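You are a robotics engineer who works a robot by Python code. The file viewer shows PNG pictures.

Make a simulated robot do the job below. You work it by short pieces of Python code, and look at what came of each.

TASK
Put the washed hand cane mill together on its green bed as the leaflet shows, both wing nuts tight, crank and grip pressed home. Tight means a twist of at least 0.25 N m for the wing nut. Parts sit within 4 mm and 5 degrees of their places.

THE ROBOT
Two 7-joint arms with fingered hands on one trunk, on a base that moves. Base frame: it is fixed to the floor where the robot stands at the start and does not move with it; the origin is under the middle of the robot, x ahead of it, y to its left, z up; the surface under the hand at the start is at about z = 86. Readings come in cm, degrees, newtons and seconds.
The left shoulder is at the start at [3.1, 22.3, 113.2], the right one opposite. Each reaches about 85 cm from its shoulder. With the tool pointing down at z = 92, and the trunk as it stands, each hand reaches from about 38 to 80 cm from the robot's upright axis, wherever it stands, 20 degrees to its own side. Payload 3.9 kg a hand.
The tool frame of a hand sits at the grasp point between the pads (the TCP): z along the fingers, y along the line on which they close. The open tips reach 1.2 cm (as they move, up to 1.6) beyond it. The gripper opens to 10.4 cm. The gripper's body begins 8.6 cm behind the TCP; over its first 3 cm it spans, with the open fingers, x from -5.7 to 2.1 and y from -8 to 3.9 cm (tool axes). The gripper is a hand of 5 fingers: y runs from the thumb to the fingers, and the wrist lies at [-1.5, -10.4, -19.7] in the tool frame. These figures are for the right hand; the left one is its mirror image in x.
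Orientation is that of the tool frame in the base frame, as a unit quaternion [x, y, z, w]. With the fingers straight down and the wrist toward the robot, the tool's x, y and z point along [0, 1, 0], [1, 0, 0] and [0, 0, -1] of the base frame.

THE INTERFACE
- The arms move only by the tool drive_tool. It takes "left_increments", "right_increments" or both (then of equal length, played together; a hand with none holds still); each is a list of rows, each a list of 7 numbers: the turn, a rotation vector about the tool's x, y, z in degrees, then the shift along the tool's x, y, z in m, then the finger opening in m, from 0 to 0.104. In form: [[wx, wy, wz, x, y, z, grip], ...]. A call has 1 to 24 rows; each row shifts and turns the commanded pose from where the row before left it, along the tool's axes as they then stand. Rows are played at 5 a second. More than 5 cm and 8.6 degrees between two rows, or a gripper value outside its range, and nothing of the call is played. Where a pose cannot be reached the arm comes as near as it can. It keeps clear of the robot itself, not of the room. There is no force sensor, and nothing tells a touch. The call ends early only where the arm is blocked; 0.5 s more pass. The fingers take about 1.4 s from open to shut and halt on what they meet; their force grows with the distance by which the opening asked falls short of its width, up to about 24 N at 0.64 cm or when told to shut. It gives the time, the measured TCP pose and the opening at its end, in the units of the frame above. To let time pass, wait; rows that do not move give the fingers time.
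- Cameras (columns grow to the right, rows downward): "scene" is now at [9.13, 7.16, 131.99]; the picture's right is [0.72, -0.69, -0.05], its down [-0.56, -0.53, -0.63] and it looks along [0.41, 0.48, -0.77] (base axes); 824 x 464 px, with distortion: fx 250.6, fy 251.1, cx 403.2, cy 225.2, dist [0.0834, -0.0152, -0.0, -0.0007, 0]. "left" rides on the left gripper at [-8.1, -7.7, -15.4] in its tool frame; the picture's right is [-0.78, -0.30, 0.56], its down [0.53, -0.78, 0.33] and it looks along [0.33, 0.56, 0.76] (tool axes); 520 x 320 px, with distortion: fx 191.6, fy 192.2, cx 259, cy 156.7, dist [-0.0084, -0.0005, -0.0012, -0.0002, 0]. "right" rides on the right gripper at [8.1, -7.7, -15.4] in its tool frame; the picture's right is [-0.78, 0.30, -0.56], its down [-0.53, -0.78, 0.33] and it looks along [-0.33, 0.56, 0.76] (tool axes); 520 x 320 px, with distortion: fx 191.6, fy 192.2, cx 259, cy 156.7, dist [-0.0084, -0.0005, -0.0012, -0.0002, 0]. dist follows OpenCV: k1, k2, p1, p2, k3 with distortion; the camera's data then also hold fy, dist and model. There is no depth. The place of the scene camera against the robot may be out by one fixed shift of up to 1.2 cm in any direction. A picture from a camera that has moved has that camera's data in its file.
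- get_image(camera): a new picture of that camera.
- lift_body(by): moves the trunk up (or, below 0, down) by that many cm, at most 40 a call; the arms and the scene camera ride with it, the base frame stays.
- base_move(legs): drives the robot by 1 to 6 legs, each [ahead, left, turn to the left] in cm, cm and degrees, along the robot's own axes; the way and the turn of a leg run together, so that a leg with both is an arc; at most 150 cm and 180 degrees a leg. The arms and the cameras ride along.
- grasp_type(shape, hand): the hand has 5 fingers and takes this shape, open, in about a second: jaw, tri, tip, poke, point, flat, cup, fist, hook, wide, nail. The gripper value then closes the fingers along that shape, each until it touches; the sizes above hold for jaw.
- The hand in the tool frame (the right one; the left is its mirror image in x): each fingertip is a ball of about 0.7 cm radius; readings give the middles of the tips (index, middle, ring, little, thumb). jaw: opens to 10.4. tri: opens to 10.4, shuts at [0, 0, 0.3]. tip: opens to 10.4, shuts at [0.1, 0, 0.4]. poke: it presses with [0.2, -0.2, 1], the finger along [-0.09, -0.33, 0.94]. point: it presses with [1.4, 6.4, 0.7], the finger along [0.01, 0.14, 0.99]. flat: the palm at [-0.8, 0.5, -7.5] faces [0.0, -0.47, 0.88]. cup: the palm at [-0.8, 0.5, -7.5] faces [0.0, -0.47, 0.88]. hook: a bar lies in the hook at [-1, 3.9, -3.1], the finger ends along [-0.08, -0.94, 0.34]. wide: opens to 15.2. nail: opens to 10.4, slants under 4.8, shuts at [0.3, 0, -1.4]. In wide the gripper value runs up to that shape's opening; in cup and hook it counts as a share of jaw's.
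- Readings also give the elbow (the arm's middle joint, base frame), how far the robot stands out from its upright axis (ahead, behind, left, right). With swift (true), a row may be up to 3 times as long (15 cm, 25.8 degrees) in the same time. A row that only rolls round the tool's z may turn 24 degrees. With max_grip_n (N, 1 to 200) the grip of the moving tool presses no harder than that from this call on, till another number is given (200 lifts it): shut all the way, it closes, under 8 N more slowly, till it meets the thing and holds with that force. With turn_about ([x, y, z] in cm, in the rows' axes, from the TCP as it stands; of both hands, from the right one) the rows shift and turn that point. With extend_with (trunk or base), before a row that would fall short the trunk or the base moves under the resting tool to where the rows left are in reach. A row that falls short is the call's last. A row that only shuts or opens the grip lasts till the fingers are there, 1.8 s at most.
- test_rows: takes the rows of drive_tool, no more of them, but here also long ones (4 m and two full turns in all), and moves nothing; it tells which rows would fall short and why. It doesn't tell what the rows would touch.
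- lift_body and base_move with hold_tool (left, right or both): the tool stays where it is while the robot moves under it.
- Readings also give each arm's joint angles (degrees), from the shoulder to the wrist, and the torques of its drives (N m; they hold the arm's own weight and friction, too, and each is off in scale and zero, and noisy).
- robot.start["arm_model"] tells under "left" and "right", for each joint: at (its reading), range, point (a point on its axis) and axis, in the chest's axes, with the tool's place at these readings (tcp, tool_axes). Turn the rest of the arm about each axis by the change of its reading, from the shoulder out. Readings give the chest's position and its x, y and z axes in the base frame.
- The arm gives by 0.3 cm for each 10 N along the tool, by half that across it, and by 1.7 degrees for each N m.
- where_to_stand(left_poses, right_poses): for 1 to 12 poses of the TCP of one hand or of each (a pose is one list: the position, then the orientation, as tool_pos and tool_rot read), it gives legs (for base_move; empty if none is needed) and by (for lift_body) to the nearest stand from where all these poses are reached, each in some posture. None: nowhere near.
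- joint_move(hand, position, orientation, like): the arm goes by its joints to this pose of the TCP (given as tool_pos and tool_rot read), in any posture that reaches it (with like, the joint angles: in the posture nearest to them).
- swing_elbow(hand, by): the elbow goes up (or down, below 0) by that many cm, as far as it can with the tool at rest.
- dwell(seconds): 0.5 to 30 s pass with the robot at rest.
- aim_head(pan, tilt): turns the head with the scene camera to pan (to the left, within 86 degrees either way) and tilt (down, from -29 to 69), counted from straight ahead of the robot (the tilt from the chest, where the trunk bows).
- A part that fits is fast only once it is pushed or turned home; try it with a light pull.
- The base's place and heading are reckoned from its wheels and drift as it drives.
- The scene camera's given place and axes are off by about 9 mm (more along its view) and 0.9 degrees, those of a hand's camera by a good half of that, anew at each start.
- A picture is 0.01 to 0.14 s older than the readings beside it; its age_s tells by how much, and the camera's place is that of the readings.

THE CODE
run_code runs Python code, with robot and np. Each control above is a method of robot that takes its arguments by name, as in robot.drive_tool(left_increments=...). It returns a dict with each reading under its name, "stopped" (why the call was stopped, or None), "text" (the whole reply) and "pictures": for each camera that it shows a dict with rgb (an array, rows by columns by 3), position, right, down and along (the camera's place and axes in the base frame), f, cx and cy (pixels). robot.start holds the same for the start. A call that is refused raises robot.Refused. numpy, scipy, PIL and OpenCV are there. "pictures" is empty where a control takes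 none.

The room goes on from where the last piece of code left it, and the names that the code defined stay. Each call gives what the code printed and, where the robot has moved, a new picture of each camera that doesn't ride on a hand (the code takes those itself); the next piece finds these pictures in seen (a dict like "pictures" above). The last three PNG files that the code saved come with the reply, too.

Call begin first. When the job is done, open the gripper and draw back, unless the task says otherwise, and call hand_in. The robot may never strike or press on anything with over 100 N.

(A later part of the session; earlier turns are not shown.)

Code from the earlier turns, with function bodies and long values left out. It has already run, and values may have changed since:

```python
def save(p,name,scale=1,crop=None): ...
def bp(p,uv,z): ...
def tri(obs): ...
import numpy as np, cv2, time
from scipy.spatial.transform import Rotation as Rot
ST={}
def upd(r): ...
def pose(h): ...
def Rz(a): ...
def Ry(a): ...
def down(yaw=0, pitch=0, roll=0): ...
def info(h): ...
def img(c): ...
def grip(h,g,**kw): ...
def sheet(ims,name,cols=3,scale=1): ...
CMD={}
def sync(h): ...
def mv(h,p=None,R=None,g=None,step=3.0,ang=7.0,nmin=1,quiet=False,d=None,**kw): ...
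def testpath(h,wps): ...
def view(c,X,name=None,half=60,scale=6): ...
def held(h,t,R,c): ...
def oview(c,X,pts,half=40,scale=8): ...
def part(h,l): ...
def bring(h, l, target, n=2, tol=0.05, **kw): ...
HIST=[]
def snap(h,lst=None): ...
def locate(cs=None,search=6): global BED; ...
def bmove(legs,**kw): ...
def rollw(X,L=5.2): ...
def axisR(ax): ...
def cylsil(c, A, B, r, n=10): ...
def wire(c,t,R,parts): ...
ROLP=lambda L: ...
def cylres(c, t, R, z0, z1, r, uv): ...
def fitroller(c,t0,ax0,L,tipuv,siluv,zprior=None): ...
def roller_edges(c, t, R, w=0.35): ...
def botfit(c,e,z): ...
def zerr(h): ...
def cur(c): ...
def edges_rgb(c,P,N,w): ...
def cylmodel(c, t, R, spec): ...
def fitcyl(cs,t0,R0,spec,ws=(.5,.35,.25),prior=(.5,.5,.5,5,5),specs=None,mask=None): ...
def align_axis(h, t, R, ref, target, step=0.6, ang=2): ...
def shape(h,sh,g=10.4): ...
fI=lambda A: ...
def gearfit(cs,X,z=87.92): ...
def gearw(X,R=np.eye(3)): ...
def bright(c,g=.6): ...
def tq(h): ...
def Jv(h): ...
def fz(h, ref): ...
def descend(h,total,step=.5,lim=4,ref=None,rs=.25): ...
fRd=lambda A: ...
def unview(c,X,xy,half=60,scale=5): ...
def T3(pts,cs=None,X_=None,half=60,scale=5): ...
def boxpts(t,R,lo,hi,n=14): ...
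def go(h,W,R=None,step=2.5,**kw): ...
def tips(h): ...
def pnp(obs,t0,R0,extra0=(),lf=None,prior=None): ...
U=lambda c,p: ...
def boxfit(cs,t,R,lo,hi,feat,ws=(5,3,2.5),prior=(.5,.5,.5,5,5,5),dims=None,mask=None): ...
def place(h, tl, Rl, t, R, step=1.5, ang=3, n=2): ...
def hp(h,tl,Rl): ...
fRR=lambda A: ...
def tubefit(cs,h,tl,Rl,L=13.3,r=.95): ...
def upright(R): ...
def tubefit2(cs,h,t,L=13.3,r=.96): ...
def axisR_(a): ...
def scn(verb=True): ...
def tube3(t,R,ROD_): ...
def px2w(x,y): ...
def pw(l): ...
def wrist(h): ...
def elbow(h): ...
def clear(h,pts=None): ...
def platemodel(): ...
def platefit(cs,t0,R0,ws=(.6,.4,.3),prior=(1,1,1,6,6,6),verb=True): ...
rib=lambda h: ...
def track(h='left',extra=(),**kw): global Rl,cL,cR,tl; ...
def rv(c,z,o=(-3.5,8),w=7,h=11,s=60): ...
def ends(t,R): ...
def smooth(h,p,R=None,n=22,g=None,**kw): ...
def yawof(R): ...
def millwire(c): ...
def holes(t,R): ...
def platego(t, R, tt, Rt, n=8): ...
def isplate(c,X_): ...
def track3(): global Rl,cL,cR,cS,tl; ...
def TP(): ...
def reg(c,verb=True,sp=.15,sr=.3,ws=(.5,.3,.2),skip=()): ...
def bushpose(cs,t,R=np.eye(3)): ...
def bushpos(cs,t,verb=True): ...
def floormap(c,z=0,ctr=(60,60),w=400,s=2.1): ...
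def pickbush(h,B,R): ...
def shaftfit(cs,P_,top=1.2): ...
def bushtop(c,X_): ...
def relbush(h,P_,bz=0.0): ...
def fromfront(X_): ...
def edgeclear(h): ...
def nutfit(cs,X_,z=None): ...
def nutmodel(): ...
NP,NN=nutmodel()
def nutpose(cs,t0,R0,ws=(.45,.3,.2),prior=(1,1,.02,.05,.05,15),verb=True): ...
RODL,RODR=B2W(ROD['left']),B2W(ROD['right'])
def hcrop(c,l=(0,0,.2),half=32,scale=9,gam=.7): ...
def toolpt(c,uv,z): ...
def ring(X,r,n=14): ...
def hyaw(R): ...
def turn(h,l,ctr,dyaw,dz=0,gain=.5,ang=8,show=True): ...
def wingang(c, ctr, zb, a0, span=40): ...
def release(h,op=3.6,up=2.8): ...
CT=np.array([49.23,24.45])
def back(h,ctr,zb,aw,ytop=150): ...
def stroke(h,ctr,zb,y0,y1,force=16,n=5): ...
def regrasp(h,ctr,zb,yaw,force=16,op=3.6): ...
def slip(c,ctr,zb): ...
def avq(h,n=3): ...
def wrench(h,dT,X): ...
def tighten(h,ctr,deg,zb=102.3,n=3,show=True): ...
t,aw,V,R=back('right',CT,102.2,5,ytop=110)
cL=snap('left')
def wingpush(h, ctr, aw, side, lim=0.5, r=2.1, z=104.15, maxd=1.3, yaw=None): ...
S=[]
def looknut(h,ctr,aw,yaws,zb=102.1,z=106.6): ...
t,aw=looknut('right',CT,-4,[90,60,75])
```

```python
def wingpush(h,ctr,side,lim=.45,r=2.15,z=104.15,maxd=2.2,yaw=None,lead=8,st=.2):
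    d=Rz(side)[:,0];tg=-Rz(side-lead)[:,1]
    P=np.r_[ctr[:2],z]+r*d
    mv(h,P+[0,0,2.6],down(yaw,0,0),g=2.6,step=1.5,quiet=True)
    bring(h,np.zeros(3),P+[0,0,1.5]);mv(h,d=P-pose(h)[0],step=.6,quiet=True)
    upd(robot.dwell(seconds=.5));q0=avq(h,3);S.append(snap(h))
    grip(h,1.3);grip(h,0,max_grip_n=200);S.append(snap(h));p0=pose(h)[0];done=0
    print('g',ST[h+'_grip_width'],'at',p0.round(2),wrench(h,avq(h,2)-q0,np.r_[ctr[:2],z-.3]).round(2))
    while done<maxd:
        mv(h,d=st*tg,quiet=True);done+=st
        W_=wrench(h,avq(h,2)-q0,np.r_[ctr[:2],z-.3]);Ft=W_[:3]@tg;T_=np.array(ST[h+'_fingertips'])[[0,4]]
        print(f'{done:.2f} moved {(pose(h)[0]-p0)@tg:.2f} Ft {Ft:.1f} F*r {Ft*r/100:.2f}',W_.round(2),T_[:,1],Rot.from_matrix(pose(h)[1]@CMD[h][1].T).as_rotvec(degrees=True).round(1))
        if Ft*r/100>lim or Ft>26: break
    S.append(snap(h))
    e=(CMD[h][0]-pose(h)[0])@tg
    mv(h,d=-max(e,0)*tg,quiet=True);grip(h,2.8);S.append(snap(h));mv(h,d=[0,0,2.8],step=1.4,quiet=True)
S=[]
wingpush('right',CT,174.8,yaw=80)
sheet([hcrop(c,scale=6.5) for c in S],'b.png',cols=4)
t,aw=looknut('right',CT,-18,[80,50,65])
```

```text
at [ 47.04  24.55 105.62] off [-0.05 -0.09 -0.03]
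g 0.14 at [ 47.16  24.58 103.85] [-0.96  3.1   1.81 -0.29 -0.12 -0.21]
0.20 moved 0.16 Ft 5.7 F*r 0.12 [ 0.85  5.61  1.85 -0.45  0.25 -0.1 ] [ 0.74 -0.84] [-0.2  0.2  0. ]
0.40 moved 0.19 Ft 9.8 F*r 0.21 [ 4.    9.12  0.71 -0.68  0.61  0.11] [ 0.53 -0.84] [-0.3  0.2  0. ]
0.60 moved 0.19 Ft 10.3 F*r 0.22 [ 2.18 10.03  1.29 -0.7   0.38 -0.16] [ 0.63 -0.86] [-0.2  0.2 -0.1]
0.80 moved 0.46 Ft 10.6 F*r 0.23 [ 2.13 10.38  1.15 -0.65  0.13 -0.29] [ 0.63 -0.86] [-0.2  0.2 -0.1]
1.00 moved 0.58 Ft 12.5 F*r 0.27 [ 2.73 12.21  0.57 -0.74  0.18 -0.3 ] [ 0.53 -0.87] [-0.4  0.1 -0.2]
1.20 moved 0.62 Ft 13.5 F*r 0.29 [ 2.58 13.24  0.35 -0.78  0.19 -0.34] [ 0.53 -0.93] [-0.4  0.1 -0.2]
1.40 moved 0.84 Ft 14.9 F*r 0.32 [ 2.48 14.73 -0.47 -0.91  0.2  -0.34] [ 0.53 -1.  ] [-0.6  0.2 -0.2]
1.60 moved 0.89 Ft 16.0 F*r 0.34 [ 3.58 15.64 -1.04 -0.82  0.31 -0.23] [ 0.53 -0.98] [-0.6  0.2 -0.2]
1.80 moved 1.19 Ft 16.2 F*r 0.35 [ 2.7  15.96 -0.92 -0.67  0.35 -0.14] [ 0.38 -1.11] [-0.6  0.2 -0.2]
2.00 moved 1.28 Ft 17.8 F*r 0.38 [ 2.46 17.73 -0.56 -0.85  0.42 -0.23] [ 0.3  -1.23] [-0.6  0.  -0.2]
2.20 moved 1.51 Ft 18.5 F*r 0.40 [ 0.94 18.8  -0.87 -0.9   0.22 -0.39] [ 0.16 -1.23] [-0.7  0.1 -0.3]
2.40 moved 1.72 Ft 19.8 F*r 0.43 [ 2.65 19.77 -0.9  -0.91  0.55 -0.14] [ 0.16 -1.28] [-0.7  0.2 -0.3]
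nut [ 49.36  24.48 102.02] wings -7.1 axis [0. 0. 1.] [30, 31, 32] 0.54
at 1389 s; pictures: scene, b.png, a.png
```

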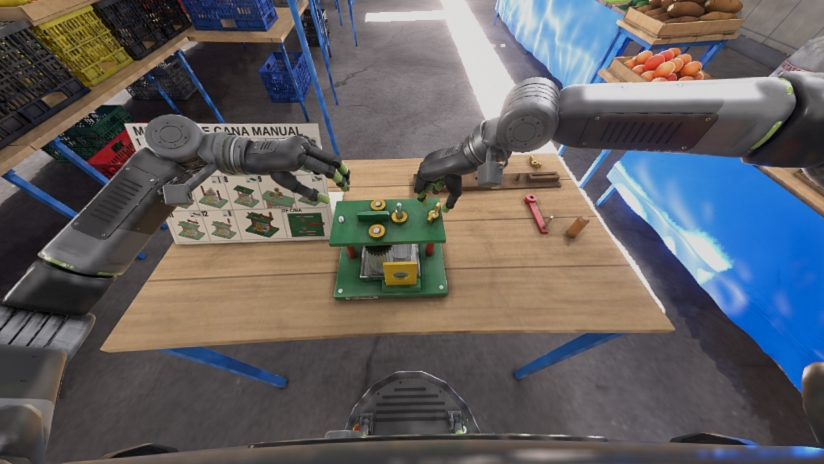

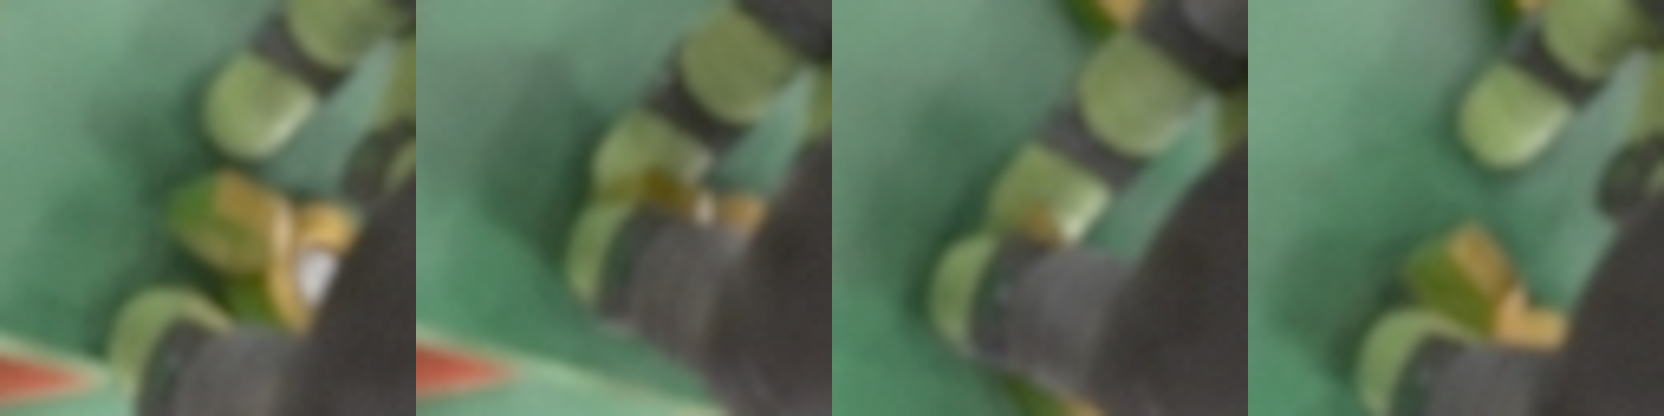

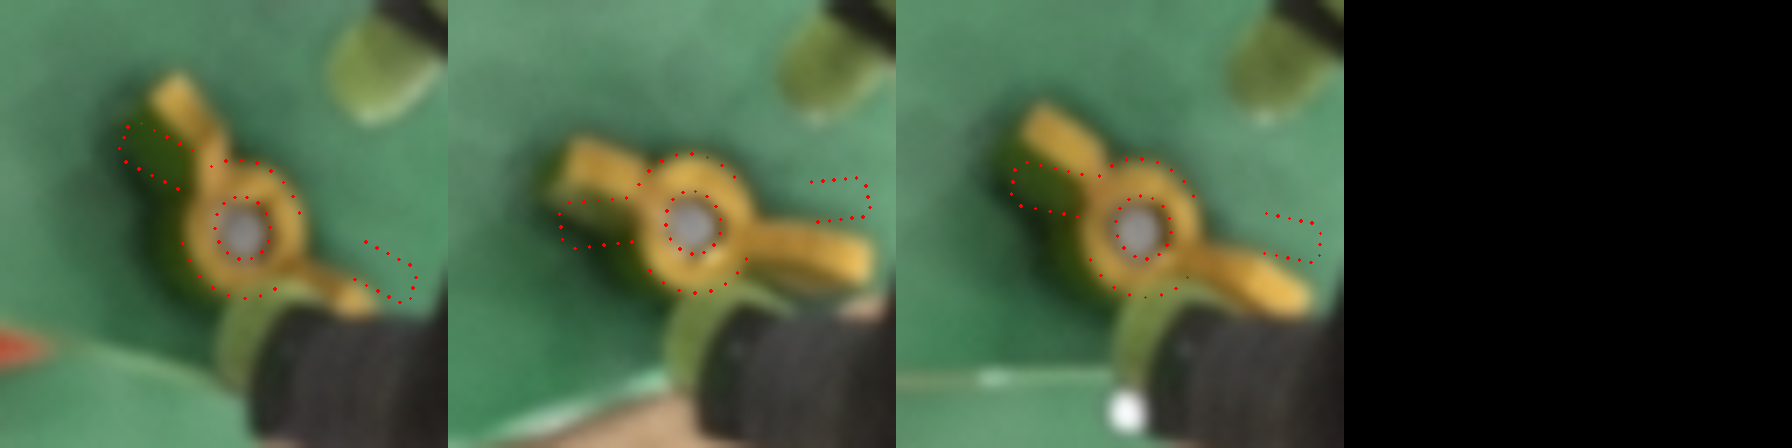

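```python
t,R=nutpose([c for c in HIST[-3:]],t,Rz(-30-90),prior=(.3,.3,.2,.05,.05,25));AW1=yawof(R)+90
go('right',[(np.array([49,22,114.]),down(60,0,0)),(np.array([52,8,114.]),down(45,15,0))])
go('left',[(np.array([44,50,120.]),down(-70,38,0))])
cS=img('scene')
for uv in [(347,415),(400,372),(470,420),(455,388),(360,388)]: print(uv,bp(cS,uv,30).round(0),bp(cS,uv,20).round(0))
for uv in [(517,375),(285,383)]: print('leg foot',bp(cS,uv,0).round(0))
for uv in [(676,329),(103,350)]: print('corner',bp(cS,uv,85.95).round(0))
print('WN2',bp(cS,(536,161),87).round(1))
```

```text
nut [ 49.4   24.45 102.  ] wings -29.6 axis [-0. -0.  1.] [49, 56, 56] 0.39
2 every row is in reach
right p=[ 51.94   8.14 114.31] yaw,pitch,roll=[44.9 14.9  0. ] g=2.47 q=[102.5, 73.2, -96.7, 116.6, 97.2, -41.0, -2.1] elbow=[ 19. -23. 129.]
1 every row is in reach
left p=[ 44.04  49.76 120.05] yaw,pitch,roll=[-70.  38.  -0.] g=4.2 q=[29.6, 75.5, -16.9, 119.0, 134.9, -48.3, -48.7] elbow=[ 13.  84. 120.]
(347, 415) [19. 50. 30.] [19. 52. 20.]
(400, 372) [31. 31. 30.] [33. 31. 20.]
(470, 420) [17.  6. 30.] [18.  4. 20.]
(455, 388) [26. 10. 30.] [28.  9. 20.]
(360, 388) [26. 46. 30.] [27. 48. 20.]
leg foot [ 35. -26.   0.]
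leg foot [32. 87.  0.]
corner [ 33. -29.  86.]
corner [29. 91. 86.]
WN2 [ 89.2 -17.3  87. ]
at 1395 s; pictures: scene
```

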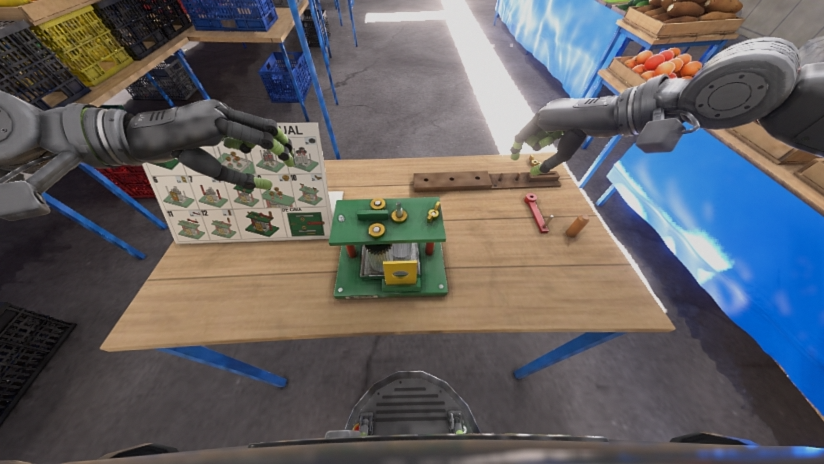

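```python
bmove([[13,-22,0]])
cL=snap('left');cR=snap('right')
print(info('right'),info('left'))
sheet([cL,cR],'a.png',cols=2,scale=1.6)
```

```text
base [19.34  7.95] 0.3 None [49.9, 30.8, 61.3, 60.1]
right p=[ 64.87 -13.79 114.33] yaw,pitch,roll=[45. 15.  0.] g=2.47 q=[102.4, 73.3, -96.7, 116.7, 97.1, -40.9, -2.1] elbow=[ 32. -45. 129.] left p=[ 57.1   27.9  120.09] yaw,pitch,roll=[-69.8  38.1  -0. ] g=4.2 q=[29.6, 75.5, -16.9, 119.0, 134.9, -48.3, -48.7] elbow=[ 26.  62. 120.]
at 1397 s; pictures: scene, a.png
```

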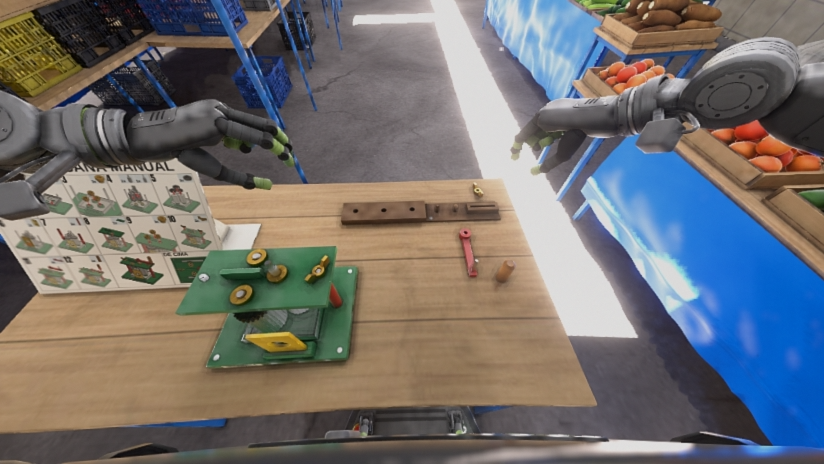

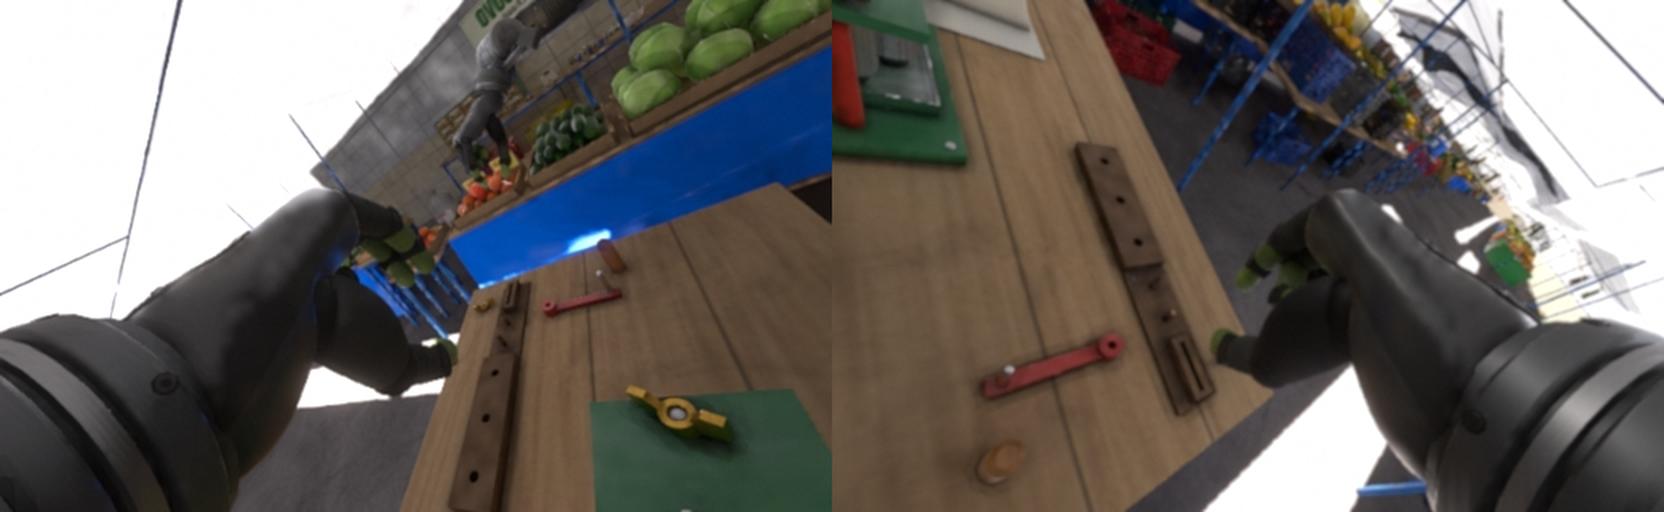

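```python
cS=img('scene');X=bp(cS,(478,189),87);print(X, tri([(cS,(478,189)),(cL,(483/1.6,304/1.6))]))
def lean(yaw,th): return Rz(yaw-90)@Ry(-th)@down(90,0,0)
print(lean(90,25).round(2))
for th in (15,25,35):
    for z in (93,87.4):
        print(th,z,end=' ');testpath('right',[(np.array([78,-15,105.]),lean(90,th)),(np.array([86,-15.5,z]),lean(90,th))])
```

```text
[ 88.32 -16.33  87.  ] (array([ 87.06, -16.  ,  87.28]), [array([-0.13,  2.08]), array([-1.6 , -0.53])])
[[-0.91  0.    0.42]
 [ 0.    1.    0.  ]
 [-0.42  0.   -0.91]]
15 93 3 right hand would fall short: row 3 (row 3: the arm is stretched; short by 1.6 cm and 0.0 degrees; the last pose is in reach with the trunk moved by -5.0 cm; with extend_with the robot looks for a place from which the rows are in reach)
15 87.4 4 right hand would fall short: row 4 (row 4: the arm is stretched; short by 4.1 cm and 0.0 degrees; the last pose is in reach with the trunk moved by -20.0 cm; with extend_with the robot looks for a place from which the rows are in reach)
25 93 4 every row is in reach
25 87.4 5 every row is in reach
35 93 4 every row is in reach
35 87.4 5 every row is in reach
at 1397 s; pictures: scene
```

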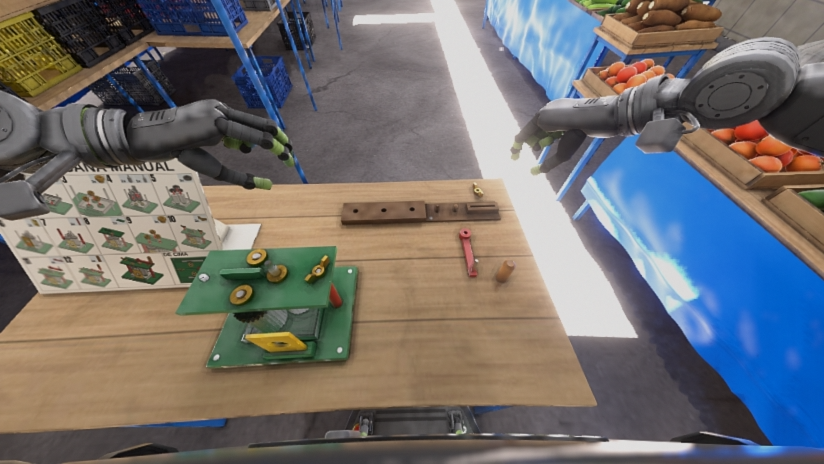

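```python
go('right',[(np.array([78,-15,105.]),lean(80,28)),(np.array([84,-15.5,94]),lean(90,28))],g=3.8)
V=[];snap('right',V)
go('right',[(np.array([84,-15.5,93]),lean(60,28))]);snap('right',V)
go('right',[(np.array([84,-12.5,93]),lean(95,35))]);snap('right',V)
X=np.array([86.5,-15.7,87.3])
sheet([view(c,X,half=45,scale=6) for c in V],'a.png');sheet(V,'b.png')
```

```text
3 every row is in reach
right p=[ 84.11 -15.56  93.97] yaw,pitch,roll=[ 90.2   0.1 -28.3] g=3.35 q=[72.3, 36.8, -83.2, 52.0, 120.8, -48.7, -102.9] elbow=[ 47. -32. 118.]
2 every row is in reach
right p=[ 84.23 -15.6   92.91] yaw,pitch,roll=[ 60.1  -0.2 -28.4] g=3.35 q=[85.8, 38.7, -113.2, 70.3, 88.0, -19.4, -32.0] elbow=[ 47. -33. 124.]
2 every row is in reach
right p=[ 84.18 -12.42  92.99] yaw,pitch,roll=[ 95.4   0.3 -35.2] g=3.35 q=[69.5, 36.6, -82.9, 55.9, 123.0, -42.8, -111.6] elbow=[ 47. -32. 118.]
at 1404 s; pictures: scene, a.png, b.png
```

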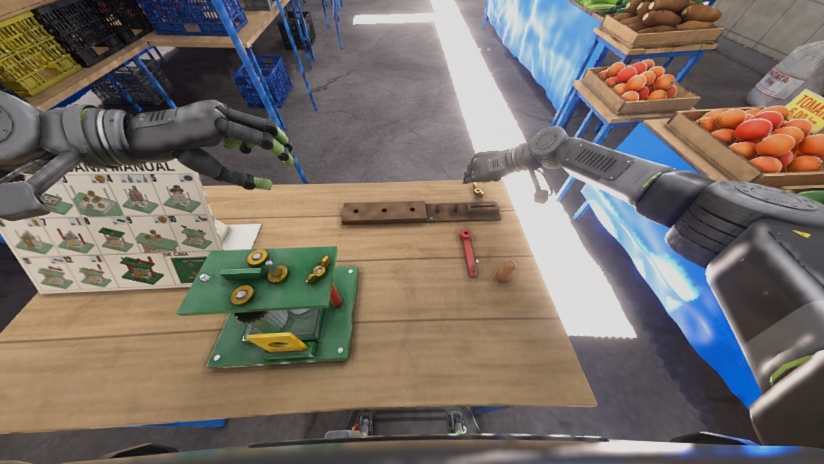

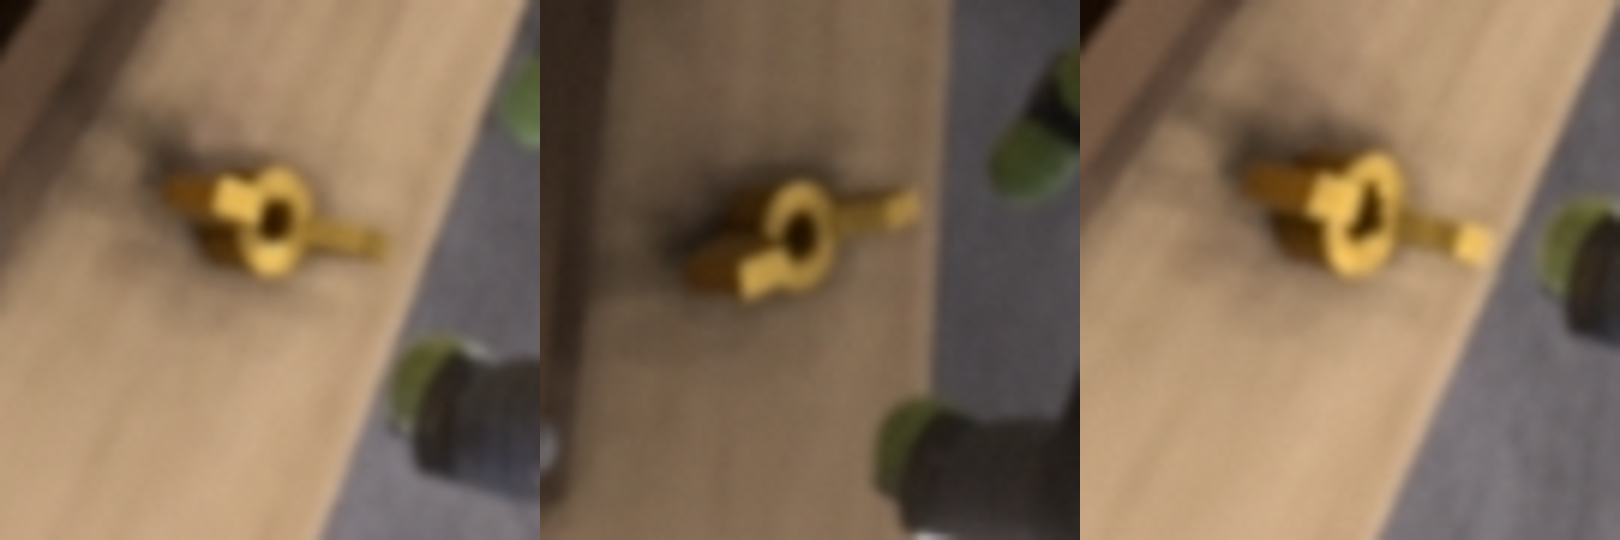

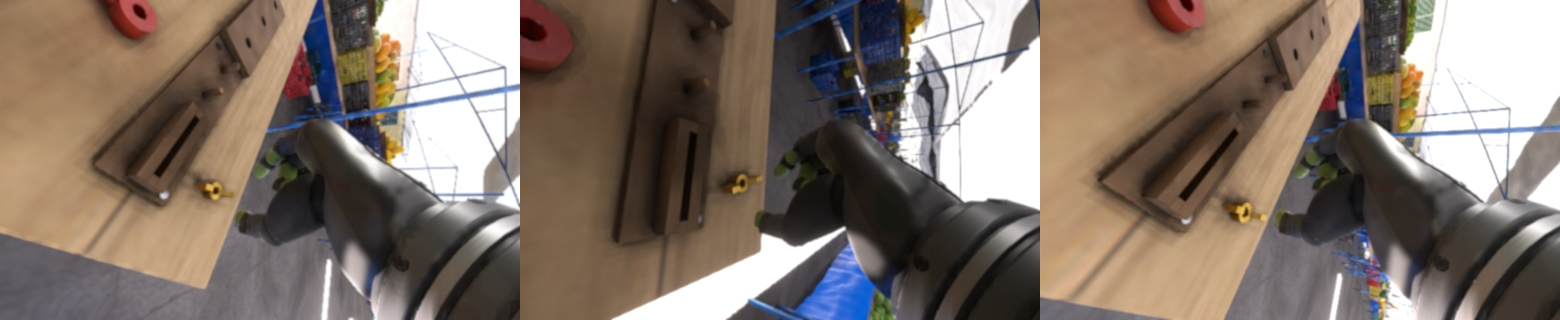

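```python
Xh=T3([(275,220),(260,235),(287,213)],V,X,45,6);print(Xh)
w1=T3([(222,197),(208,278),(238,197)],V,X,45,6);w2=T3([(380,247),(372,203),(400,245)],V,X,45,6);print(w1[0],w2[0])
dw=w2[0]-w1[0];a=np.degrees(np.arctan2(dw[1],dw[0]));print(a)
t2,R2=nutpose(V,np.r_[Xh[0][:2],Xh[0][2]-1.5],Rz(a-90),prior=(1,1,.3,.05,.05,15))
t2,R2=nutpose(V,t2,R2,prior=(1,1,.3,.05,.05,15))
sheet([oview(c,t2+[0,0,1],[NP@R2.T+t2],half=35,scale=8) for c in V],'a.png')
print('slot block far corner',tri([(V[0],(203,112)),(V[1],(702-520,123)),(V[2],(1247-1040,122))]))
print('slot block near corner',tri([(V[0],(155,192)),(V[1],(696-520,232)),(V[2],(1180-1040,218))]))
```

```text
(array([ 85.59, -14.89,  87.59]), [array([0.88, 0.13]), array([-0.44,  0.21]), array([-0.45, -0.25])])
[ 83.35 -15.71  88.47] [ 87.94 -14.1   88.46]
19.339096343858152
nut [ 85.7  -14.89  86.01] wings 18.6 axis [ 0. -0.  1.] [55, 56, 56] 0.41
nut [ 85.7  -14.89  86.02] wings 18.7 axis [ 0. -0.  1.] [55, 56, 56] 0.37
slot block far corner (array([ 77.54, -10.36,  89.72]), [array([ 2.76, -0.79]), array([-3.39,  0.38]), array([-0.45,  1.71])])
slot block near corner (array([ 78.57, -19.15,  89.08]), [array([3.77, 0.33]), array([-3.78,  1.2 ]), array([0.03, 0.44])])
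at 1404 s; pictures: a.png
```

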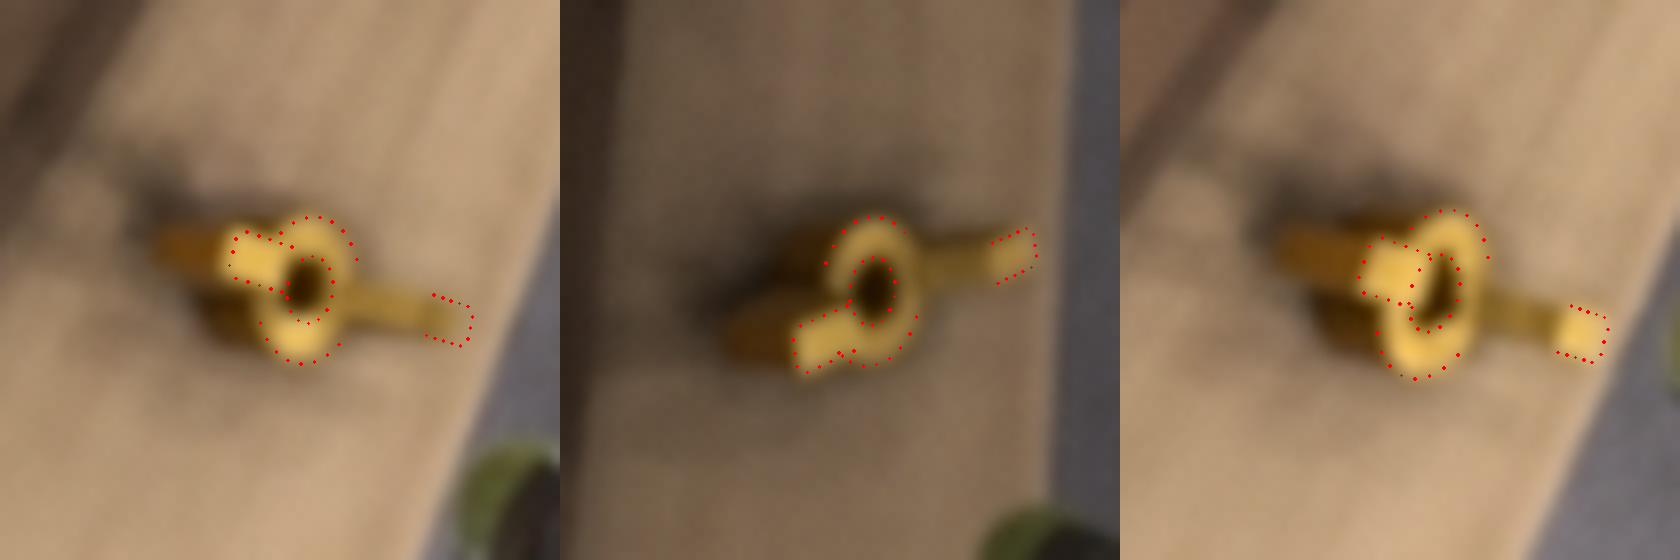

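```python
lt=np.array([0.08,0,.33]);Gt=np.array([85.7,-14.89,87.08])
for th in (25,28,31,34):
    Rg=lean(108.7,th)
    if testpath('right',[(Gt+[0,0,5]-Rg@lt,Rg),(Gt+[.6,0,-.5]-Rg@lt,Rg)]): break
print(th)
go('right',[(Gt+[0,0,4]-Rg@lt,Rg)],g=3.8)
bring('right',lt,Gt+[0,0,2.2]);mv('right',d=[0,0,-1.6],step=.6,quiet=True);bring('right',lt,Gt+[0,0,.45])
c=snap('right');t,R=nutpose([c],t2,R2,prior=(1,1,.02,.05,.05,15))
p,Rh=pose('right');T_=np.array(ST['right_fingertips'])
save(oview(c,t2+[0,0,1],[NP@R.T+t,T_[[0,4]]@Rh.T+p],half=45,scale=8),'a.png');print(info('right'))
```

```text
2 right hand would fall short: row 1, 2 (row 1: the arm is stretched; short by 0.8 cm and 4.0 degrees; the last pose is in reach with the trunk moved by -25.0 cm; with extend_with the robot looks for a place from which the rows are in reach)
2 right hand would fall short: row 1, 2 (row 1: the arm is stretched; short by 0.5 cm and 2.0 degrees; the last pose is in reach with the trunk moved by -20.0 cm; with extend_with the robot looks for a place from which the rows are in reach)
2 right hand would fall short: row 2 (row 2: the arm is stretched; short by 5.3 cm and 1.0 degrees; the last pose is in reach with the trunk moved by -20.0 cm; with extend_with the robot looks for a place from which the rows are in reach)
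2 right hand would fall short: row 2 (row 2: joint 4 at its end (1 is at the shoulder); short by 5.0 cm and 0.0 degrees; the last pose is in reach with the trunk moved by -5.0 cm; with extend_with the robot looks for a place from which the rows are in reach)
34
1 every row is in reach
right p=[ 85.69 -14.76  91.38] yaw,pitch,roll=[109.   -0.  -34.4] g=3.35 q=[71.2, 18.7, -75.4, 12.6, 129.0, -71.3, -143.2] elbow=[ 51. -23. 117.]
!! time_s: 1406.2
left_tool_pos: [43.25, 46.64, 119.99]
left_tool_rot: [0.884, 0.333, 0.114, 0.307]
left_grip_width: 4.2
left_shape: tri
left_fingertips: [[-0.92, 2.82, 0.45], [0.94, 2.83, 0.37], [2.47, -0.74, -5.58], [3.62, -0.8, -6.22], [0.01, -2.94, 0.31]]
left_joint angles: [29.4, 75.6, -16.8, 119.1, 135.0, -48.2, -48.9]
left_joint torques: [7.53, 8.99, 7.26, 0.36, 0.71, 0.69, -0.02]
left_elbow: 
!! time_s: 1406.9
left_tool_pos: [43.25, 46.63, 119.99]
left_tool_rot: [0.884, 0.333, 0.114, 0.307]
left_grip_width: 4.2
left_shape: tri
left_fingertips: [[-0.92, 2.82, 0.45], [0.94, 2.83, 0.37], [2.47, -0.74, -5.58], [3.62, -0.8, -6.22], [0.01, -2.94, 0.31]]
left_joint angles: [29.3, 75.7, -16.7, 119.1, 135.1, -48.1, -48.9]
left_joint torques: [7.7, 9.9, 7.18, 0.11, 0.66, 0.73, -0.01]
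left_elbow: [2
at [ 85.39 -14.85  90.13] off [-0.31  0.04  0.85]
!! time_s: 1407.9
left_tool_pos: [43.25, 46.64, 119.99]
left_tool_rot: [0.884, 0.334, 0.114, 0.306]
left_grip_width: 4.2
left_shape: tri
left_fingertips: [[-0.92, 2.82, 0.45], [0.94, 2.83, 0.37], [2.47, -0.74, -5.58], [3.62, -0.8, -6.22], [0.01, -2.94, 0.31]]
left_joint angles: [29.4, 75.6, -16.8, 119.1, 135.0, -48.2, -48.8]
left_joint torques: [7.75, 9.55, 7.15, -0.08, 0.67, 0.69, 0.06]
left_elbow: 
!! time_s: 1408.7
left_tool_pos: [43.25, 46.64, 119.98]
left_tool_rot: [0.884, 0.334, 0.114, 0.306]
left_grip_width: 4.2
left_shape: tri
left_fingertips: [[-0.92, 2.82, 0.45], [0.94, 2.83, 0.37], [2.47, -0.74, -5.58], [3.62, -0.8, -6.22], [0.01, -2.94, 0.31]]
left_joint angles: [29.2, 75.6, -16.8, 119.1, 135.0, -48.1, -48.9]
left_joint torques: [8.51, 9.19, 6.95, -0.49, 0.66, 0.68, 0.09]
left_elbow: 
!! time_s: 1409.1
left_tool_pos: [43.25, 46.62, 119.99]
left_tool_rot: [0.884, 0.334, 0.114, 0.306]
left_grip_width: 4.2
left_shape: tri
left_fingertips: [[-0.92, 2.82, 0.45], [0.94, 2.83, 0.37], [2.47, -0.74, -5.58], [3.62, -0.8, -6.22], [0.01, -2.94, 0.31]]
left_joint angles: [29.3, 75.6, -16.7, 119.1, 135.1, -48.1, -48.9]
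left_joint torques: [7.68, 9.36, 6.97, 0.15, 0.66, 0.72, 0.04]
left_elbow: [
at [ 85.22 -14.79  89.17] off [-0.48  0.1   1.64]
nut [ 85.42 -15.22  86.02] wings 18.7 axis [ 0. -0.  1.] [51] 0.38
right p=[ 85.11 -14.83  89.49] yaw,pitch,roll=[108.9  -0.1 -34.4] g=3.36 q=[69.8, 16.7, -74.4, 8.5, 129.0, -71.5, -146.2] elbow=[ 51. -22. 117.]
at 1409 s; pictures: scene, a.png
```

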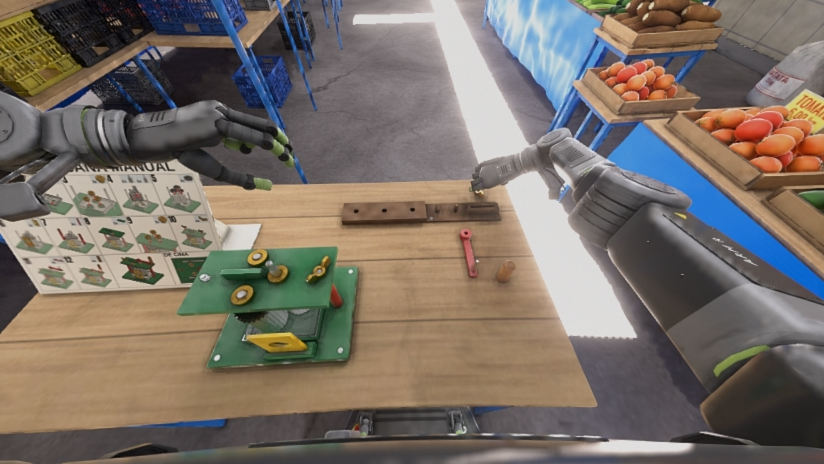

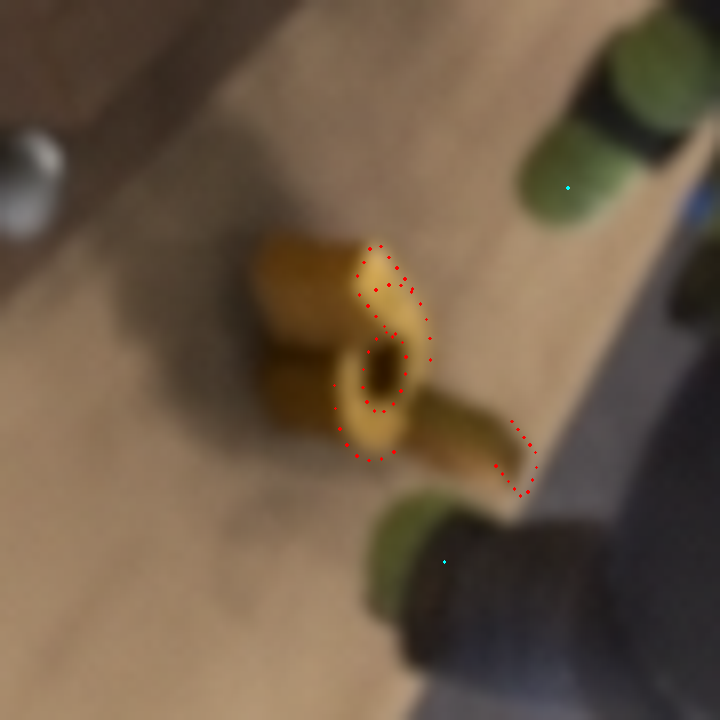

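```python
sync('right');mv('right',d=[-4,0,7],step=2,quiet=True)
r=upd(robot.lift_body(by=-14,hold_tool='both'));sync('left');sync('right');print(r['stopped'],r['chest position'],r['chest axes'],r['stands out'])
print(info('right'),info('left'))
for th in (22,25,28,31,34):
    Rg=lean(108.7,th)
    print(th,end=' ');testpath('right',[(Gt+[0,0,5]-Rg@lt,Rg),(Gt+[.6,0,-.5]-Rg@lt,Rg)])
```

```text
None [14.76, 14.26, 113.07] [[0.9284, 0.3631, -0.0794], [-0.3642, 0.9313, -0.0003], [0.0739, 0.0292, 0.9968]] [63.8, 39.6, 60.5, 52.3]
right p=[ 81.07 -14.89  96.69] yaw,pitch,roll=[108.8   0.1 -34.2] g=3.36 q=[88.9, 48.2, -77.9, 70.2, 123.1, -66.0, -105.4] elbow=[ 46. -37. 111.] left p=[ 57.08  28.04 120.08] yaw,pitch,roll=[-69.7  38.1  -0.1] g=4.2 q=[65.2, 70.0, -19.4, 114.9, 130.2, -62.8, -22.3] elbow=[ 34.  61. 109.]
22 2 every row is in reach
25 2 every row is in reach
28 2 every row is in reach
31 2 every row is in reach
34 2 every row is in reach
at 1413 s; pictures: scene
```

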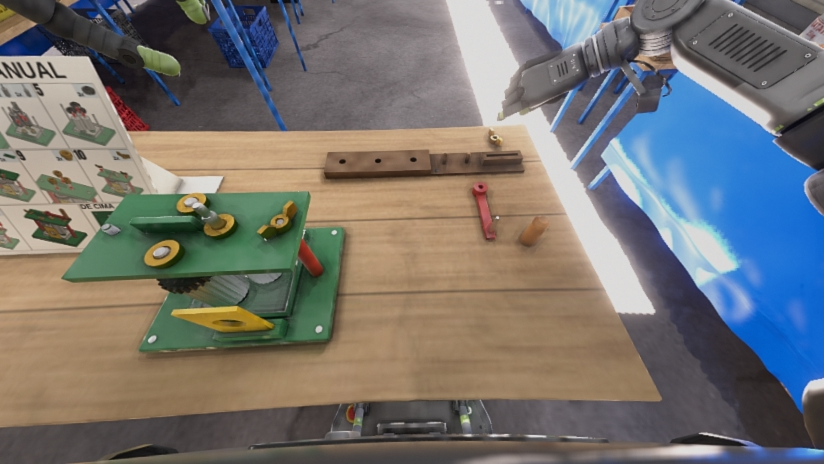

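```python
thb=None
for th in (10,14,18,22):
    Rg=lean(108.7,th)
    print(th,end=' ')
    if testpath('right',[(Gt+[0,0,5]-Rg@lt,Rg),(Gt+[1.0,0,-.5]-Rg@lt,Rg)]): thb=th;break
assert thb is not None
go('right',[(Gt+[0,0,4]-Rg@lt,Rg)],g=3.8)
V2=[];snap('right',V2)
bring('right',lt,Gt+[0,0,2.2]);snap('right',V2)
t2b,R2b=nutpose(V+V2,t2,R2,prior=(1,1,.3,.05,.05,15))
t,R=nutpose(V2,t2,R2,prior=(1,1,.02,.05,.05,15))
p,Rh=pose('right');T_=np.array(ST['right_fingertips'])
save(oview(V2[-1],t2+[0,0,1],[NP@R.T+t,T_[[0,4]]@Rh.T+p],half=45,scale=8),'a.png');print(info('right'))
```

```text
10 2 right hand would fall short: row 1, 2 (row 1: the arm is stretched; short by 1.1 cm and 4.0 degrees; the last pose is in reach with the trunk moved by -10.0 cm; with extend_with the robot looks for a place from which the rows are in reach)
14 2 right hand would fall short: row 1, 2 (row 1: the arm is stretched; short by 0.6 cm and 2.0 degrees; the last pose is in reach with the trunk moved by -5.0 cm; with extend_with the robot looks for a place from which the rows are in reach)
18 2 right hand would fall short: row 2 (row 2: the arm is stretched; short by 2.9 cm and 0.0 degrees; the last pose is in reach with the trunk moved by -15.0 cm; with extend_with the robot looks for a place from which the rows are in reach)
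22 2 every row is in reach
1 every row is in reach
right p=[ 85.71 -14.8   91.29] yaw,pitch,roll=[108.7   0.  -22. ] g=3.36 q=[89.4, 27.7, -79.8, 33.2, 122.5, -81.6, -113.8] elbow=[ 53. -27. 110.]
at [ 85.66 -15.05  89.04] off [-0.04 -0.16 -0.24]
nut [ 85.8  -14.88  85.86] wings 18.9 axis [0. 0. 1.] [56, 56, 56, 56, 56] 0.49
nut [ 85.61 -15.06  86.02] wings 19.2 axis [0. 0. 1.] [56, 56] 0.39
right p=[ 85.62 -15.06  89.38] yaw,pitch,roll=[108.8   0.1 -21.9] g=3.36 q=[87.6, 27.3, -79.3, 32.1, 122.1, -80.7, -115.4] elbow=[ 53. -27. 110.]
at 1416 s; pictures: scene, a.png
```

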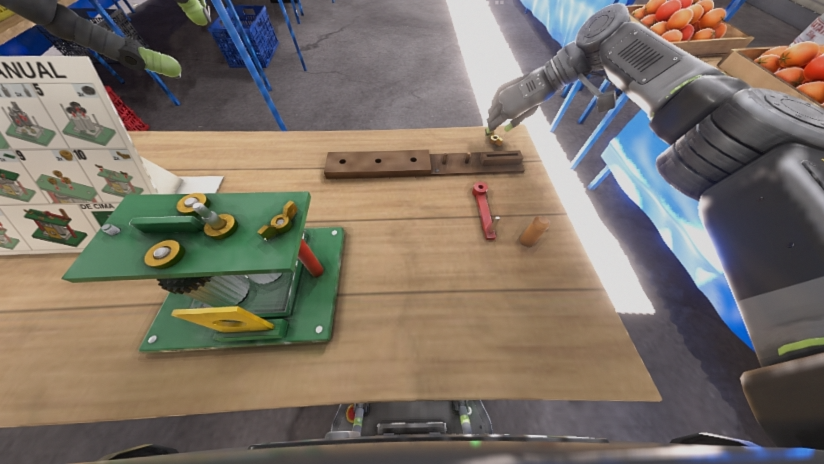

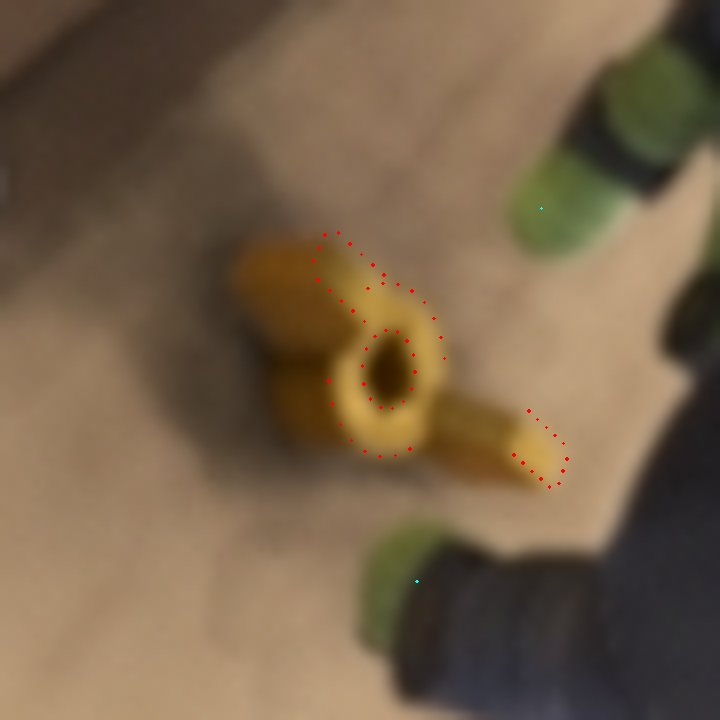

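```python
Gt=np.array([85.68,-15.0,87.08])
mv('right',d=Gt+[0,0,.7]-part('right',lt),step=.6,quiet=True)
bring('right',lt,Gt+[0,0,.05])
grip('right',2.9)
c0=snap('right');t,R=nutpose([c0],t2,R2,prior=(1,1,.02,.05,.05,15))
p,Rh=pose('right');T_=np.array(ST['right_fingertips'])
print(T_[[0,4]]@Rh.T+p)
save(oview(c0,t2+[0,0,1],[NP@R.T+t,T_[[0,4]]@Rh.T+p],half=35,scale=10),'a.png');print(info('right'))
```

```text
at [ 85.76 -15.06  87.  ] off [ 0.08 -0.06 -0.13]
nut [ 85.57 -15.03  86.02] wings 21.6 axis [0. 0. 1.] [46] 0.43
[[ 85.19 -13.09  87.03]
 [ 86.55 -17.21  87.04]]
right p=[ 85.7  -15.13  87.37] yaw,pitch,roll=[108.8   0.1 -21.9] g=2.67 q=[85.6, 26.0, -78.5, 29.4, 121.5, -80.2, -117.8] elbow=[ 53. -27. 108.]
at 1419 s; pictures: scene, a.png
```

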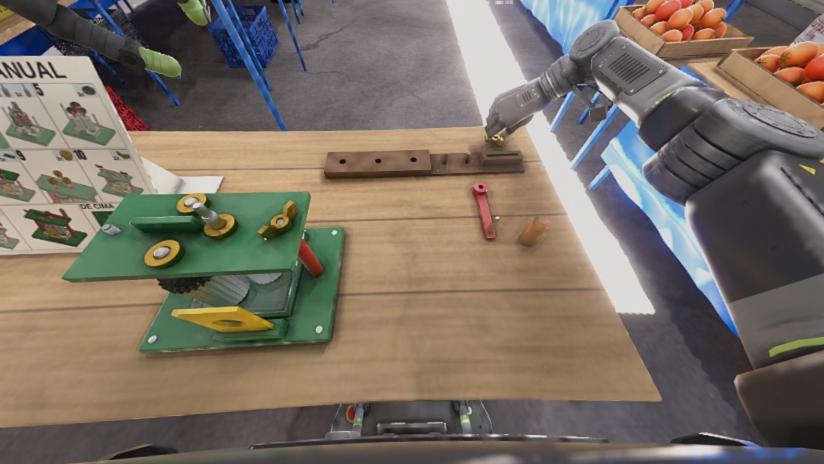

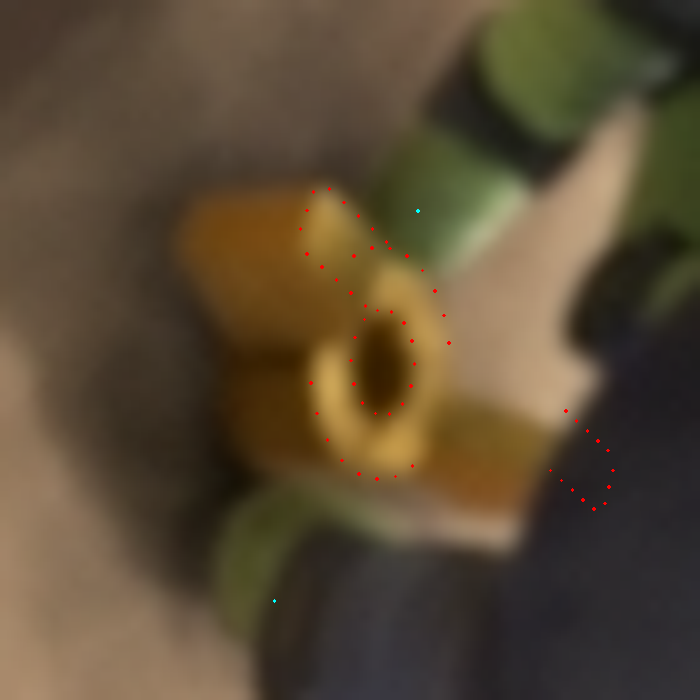

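```python
mv('right',d=[-.2,-.03,.05],quiet=True)
c0=snap('right');t,R=nutpose([c0],t2,R2,prior=(1,1,.02,.05,.05,15));tl2,Rl2=held('right',t,R2,c0);print(tl2,tl2+Rl2[:,2]*1.05)
grip('right',0,max_grip_n=16)
c1=snap('right');tips('right')
mv('right',d=[0,0,3],step=.8,quiet=True)
c2=snap('right');tips('right');print(info('right'))
sheet([hcrop(c) for c in (c0,c1,c2)],'a.png')
```

```text
nut [ 85.87 -14.98  86.02] wings 21.8 axis [0. 0. 1.] [46] 0.39
[ 0.33 -0.17  1.37] [-0.06 -0.17  0.4 ]
[[0.21, 1.47, 0.45], [-0.94, -0.31, -5.1], [-2.48, -0.74, -5.95], [-3.57, -0.78, -6.57], [-0.08, -1.55, 0.29]]
[[0.21, 1.47, 0.45], [-0.84, -0.13, -5.75], [-2.47, -0.49, -6.5], [-3.68, -0.65, -7.04], [0.01, -1.52, 0.33]]
right p=[ 85.48 -14.98  90.3 ] yaw,pitch,roll=[108.8   0.1 -21.9] g=1.5 q=[87.9, 27.9, -77.6, 33.5, 120.5, -81.4, -114.0] elbow=[ 53. -28. 110.]
at 1423 s; pictures: scene, a.png
```

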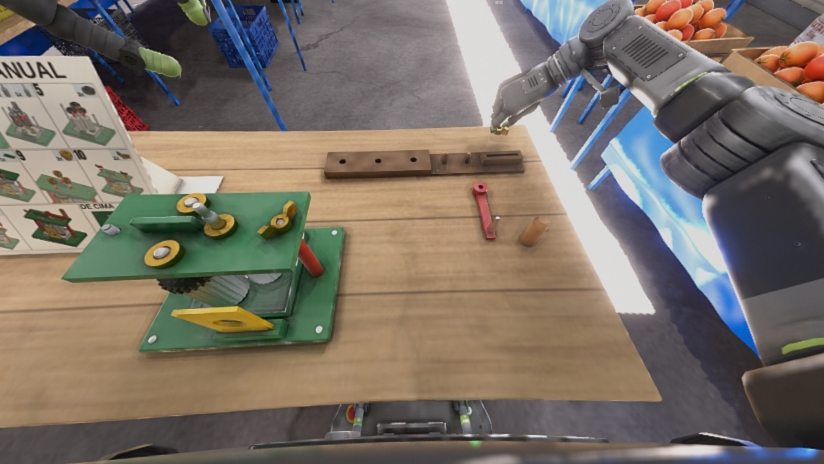

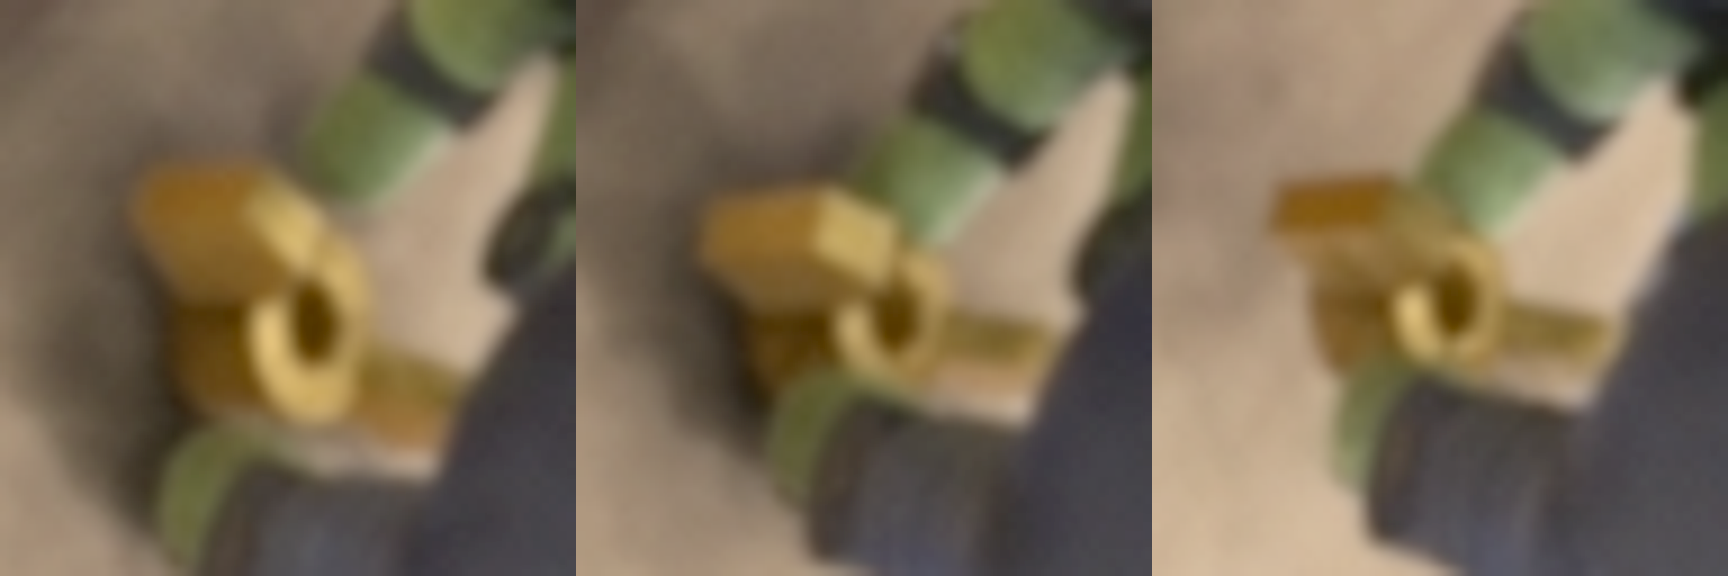

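```python
go('right',[(np.array([80,-13,98.]),Rg),(np.array([58,6,98.]),lean(120,22))])
c3=snap('right');tips('right')
ims=[]
for c in (c2,c3):
    t0=c['tp']+c['tR']@tl2;R0=Rz(12)@c['tR']@Rl2
    t,R=nutpose([c],t0,R0,prior=(.5,.5,.2,6,6,15));t,R=nutpose([c],t,R,prior=(.5,.5,.2,6,6,15))
    print(held('right',t,R,c)[0].round(2))
    ims.append(oview(c,t+[0,0,1],[NP@R.T+t],half=32,scale=9))
cS=img('scene');ims.append(view(cS,t+[0,0,1],half=32,scale=9))
sheet(ims,'a.png')
```

```text
3 every row is in reach
right p=[58.15  6.18 97.84] yaw,pitch,roll=[119.8   0.1 -21.9] g=1.5 q=[99.0, 42.4, -86.5, 117.5, 110.3, -54.1, -55.7] elbow=[ 49. -35. 115.]
[[0.21, 1.47, 0.45], [-0.84, -0.13, -5.75], [-2.47, -0.45, -6.47], [-3.68, -0.65, -7.04], [0.13, -1.46, 0.26]]
nut [ 85.9  -14.94  88.52] wings 44.7 axis [-0.11  0.15  0.98] [43] 0.5
nut [ 86.03 -14.92  88.53] wings 47.0 axis [-0.23  0.15  0.96] [43] 0.6
[ 0.16 -0.13  1.85]
nut [58.59  5.84 96.43] wings 43.2 axis [0.06 0.1  0.99] [32] 0.6
nut [58.75  5.81 96.46] wings 43.7 axis [0.01 0.12 0.99] [30] 0.58
[ 0.2  -0.63  1.41]
at 1427 s; pictures: scene, a.png
```

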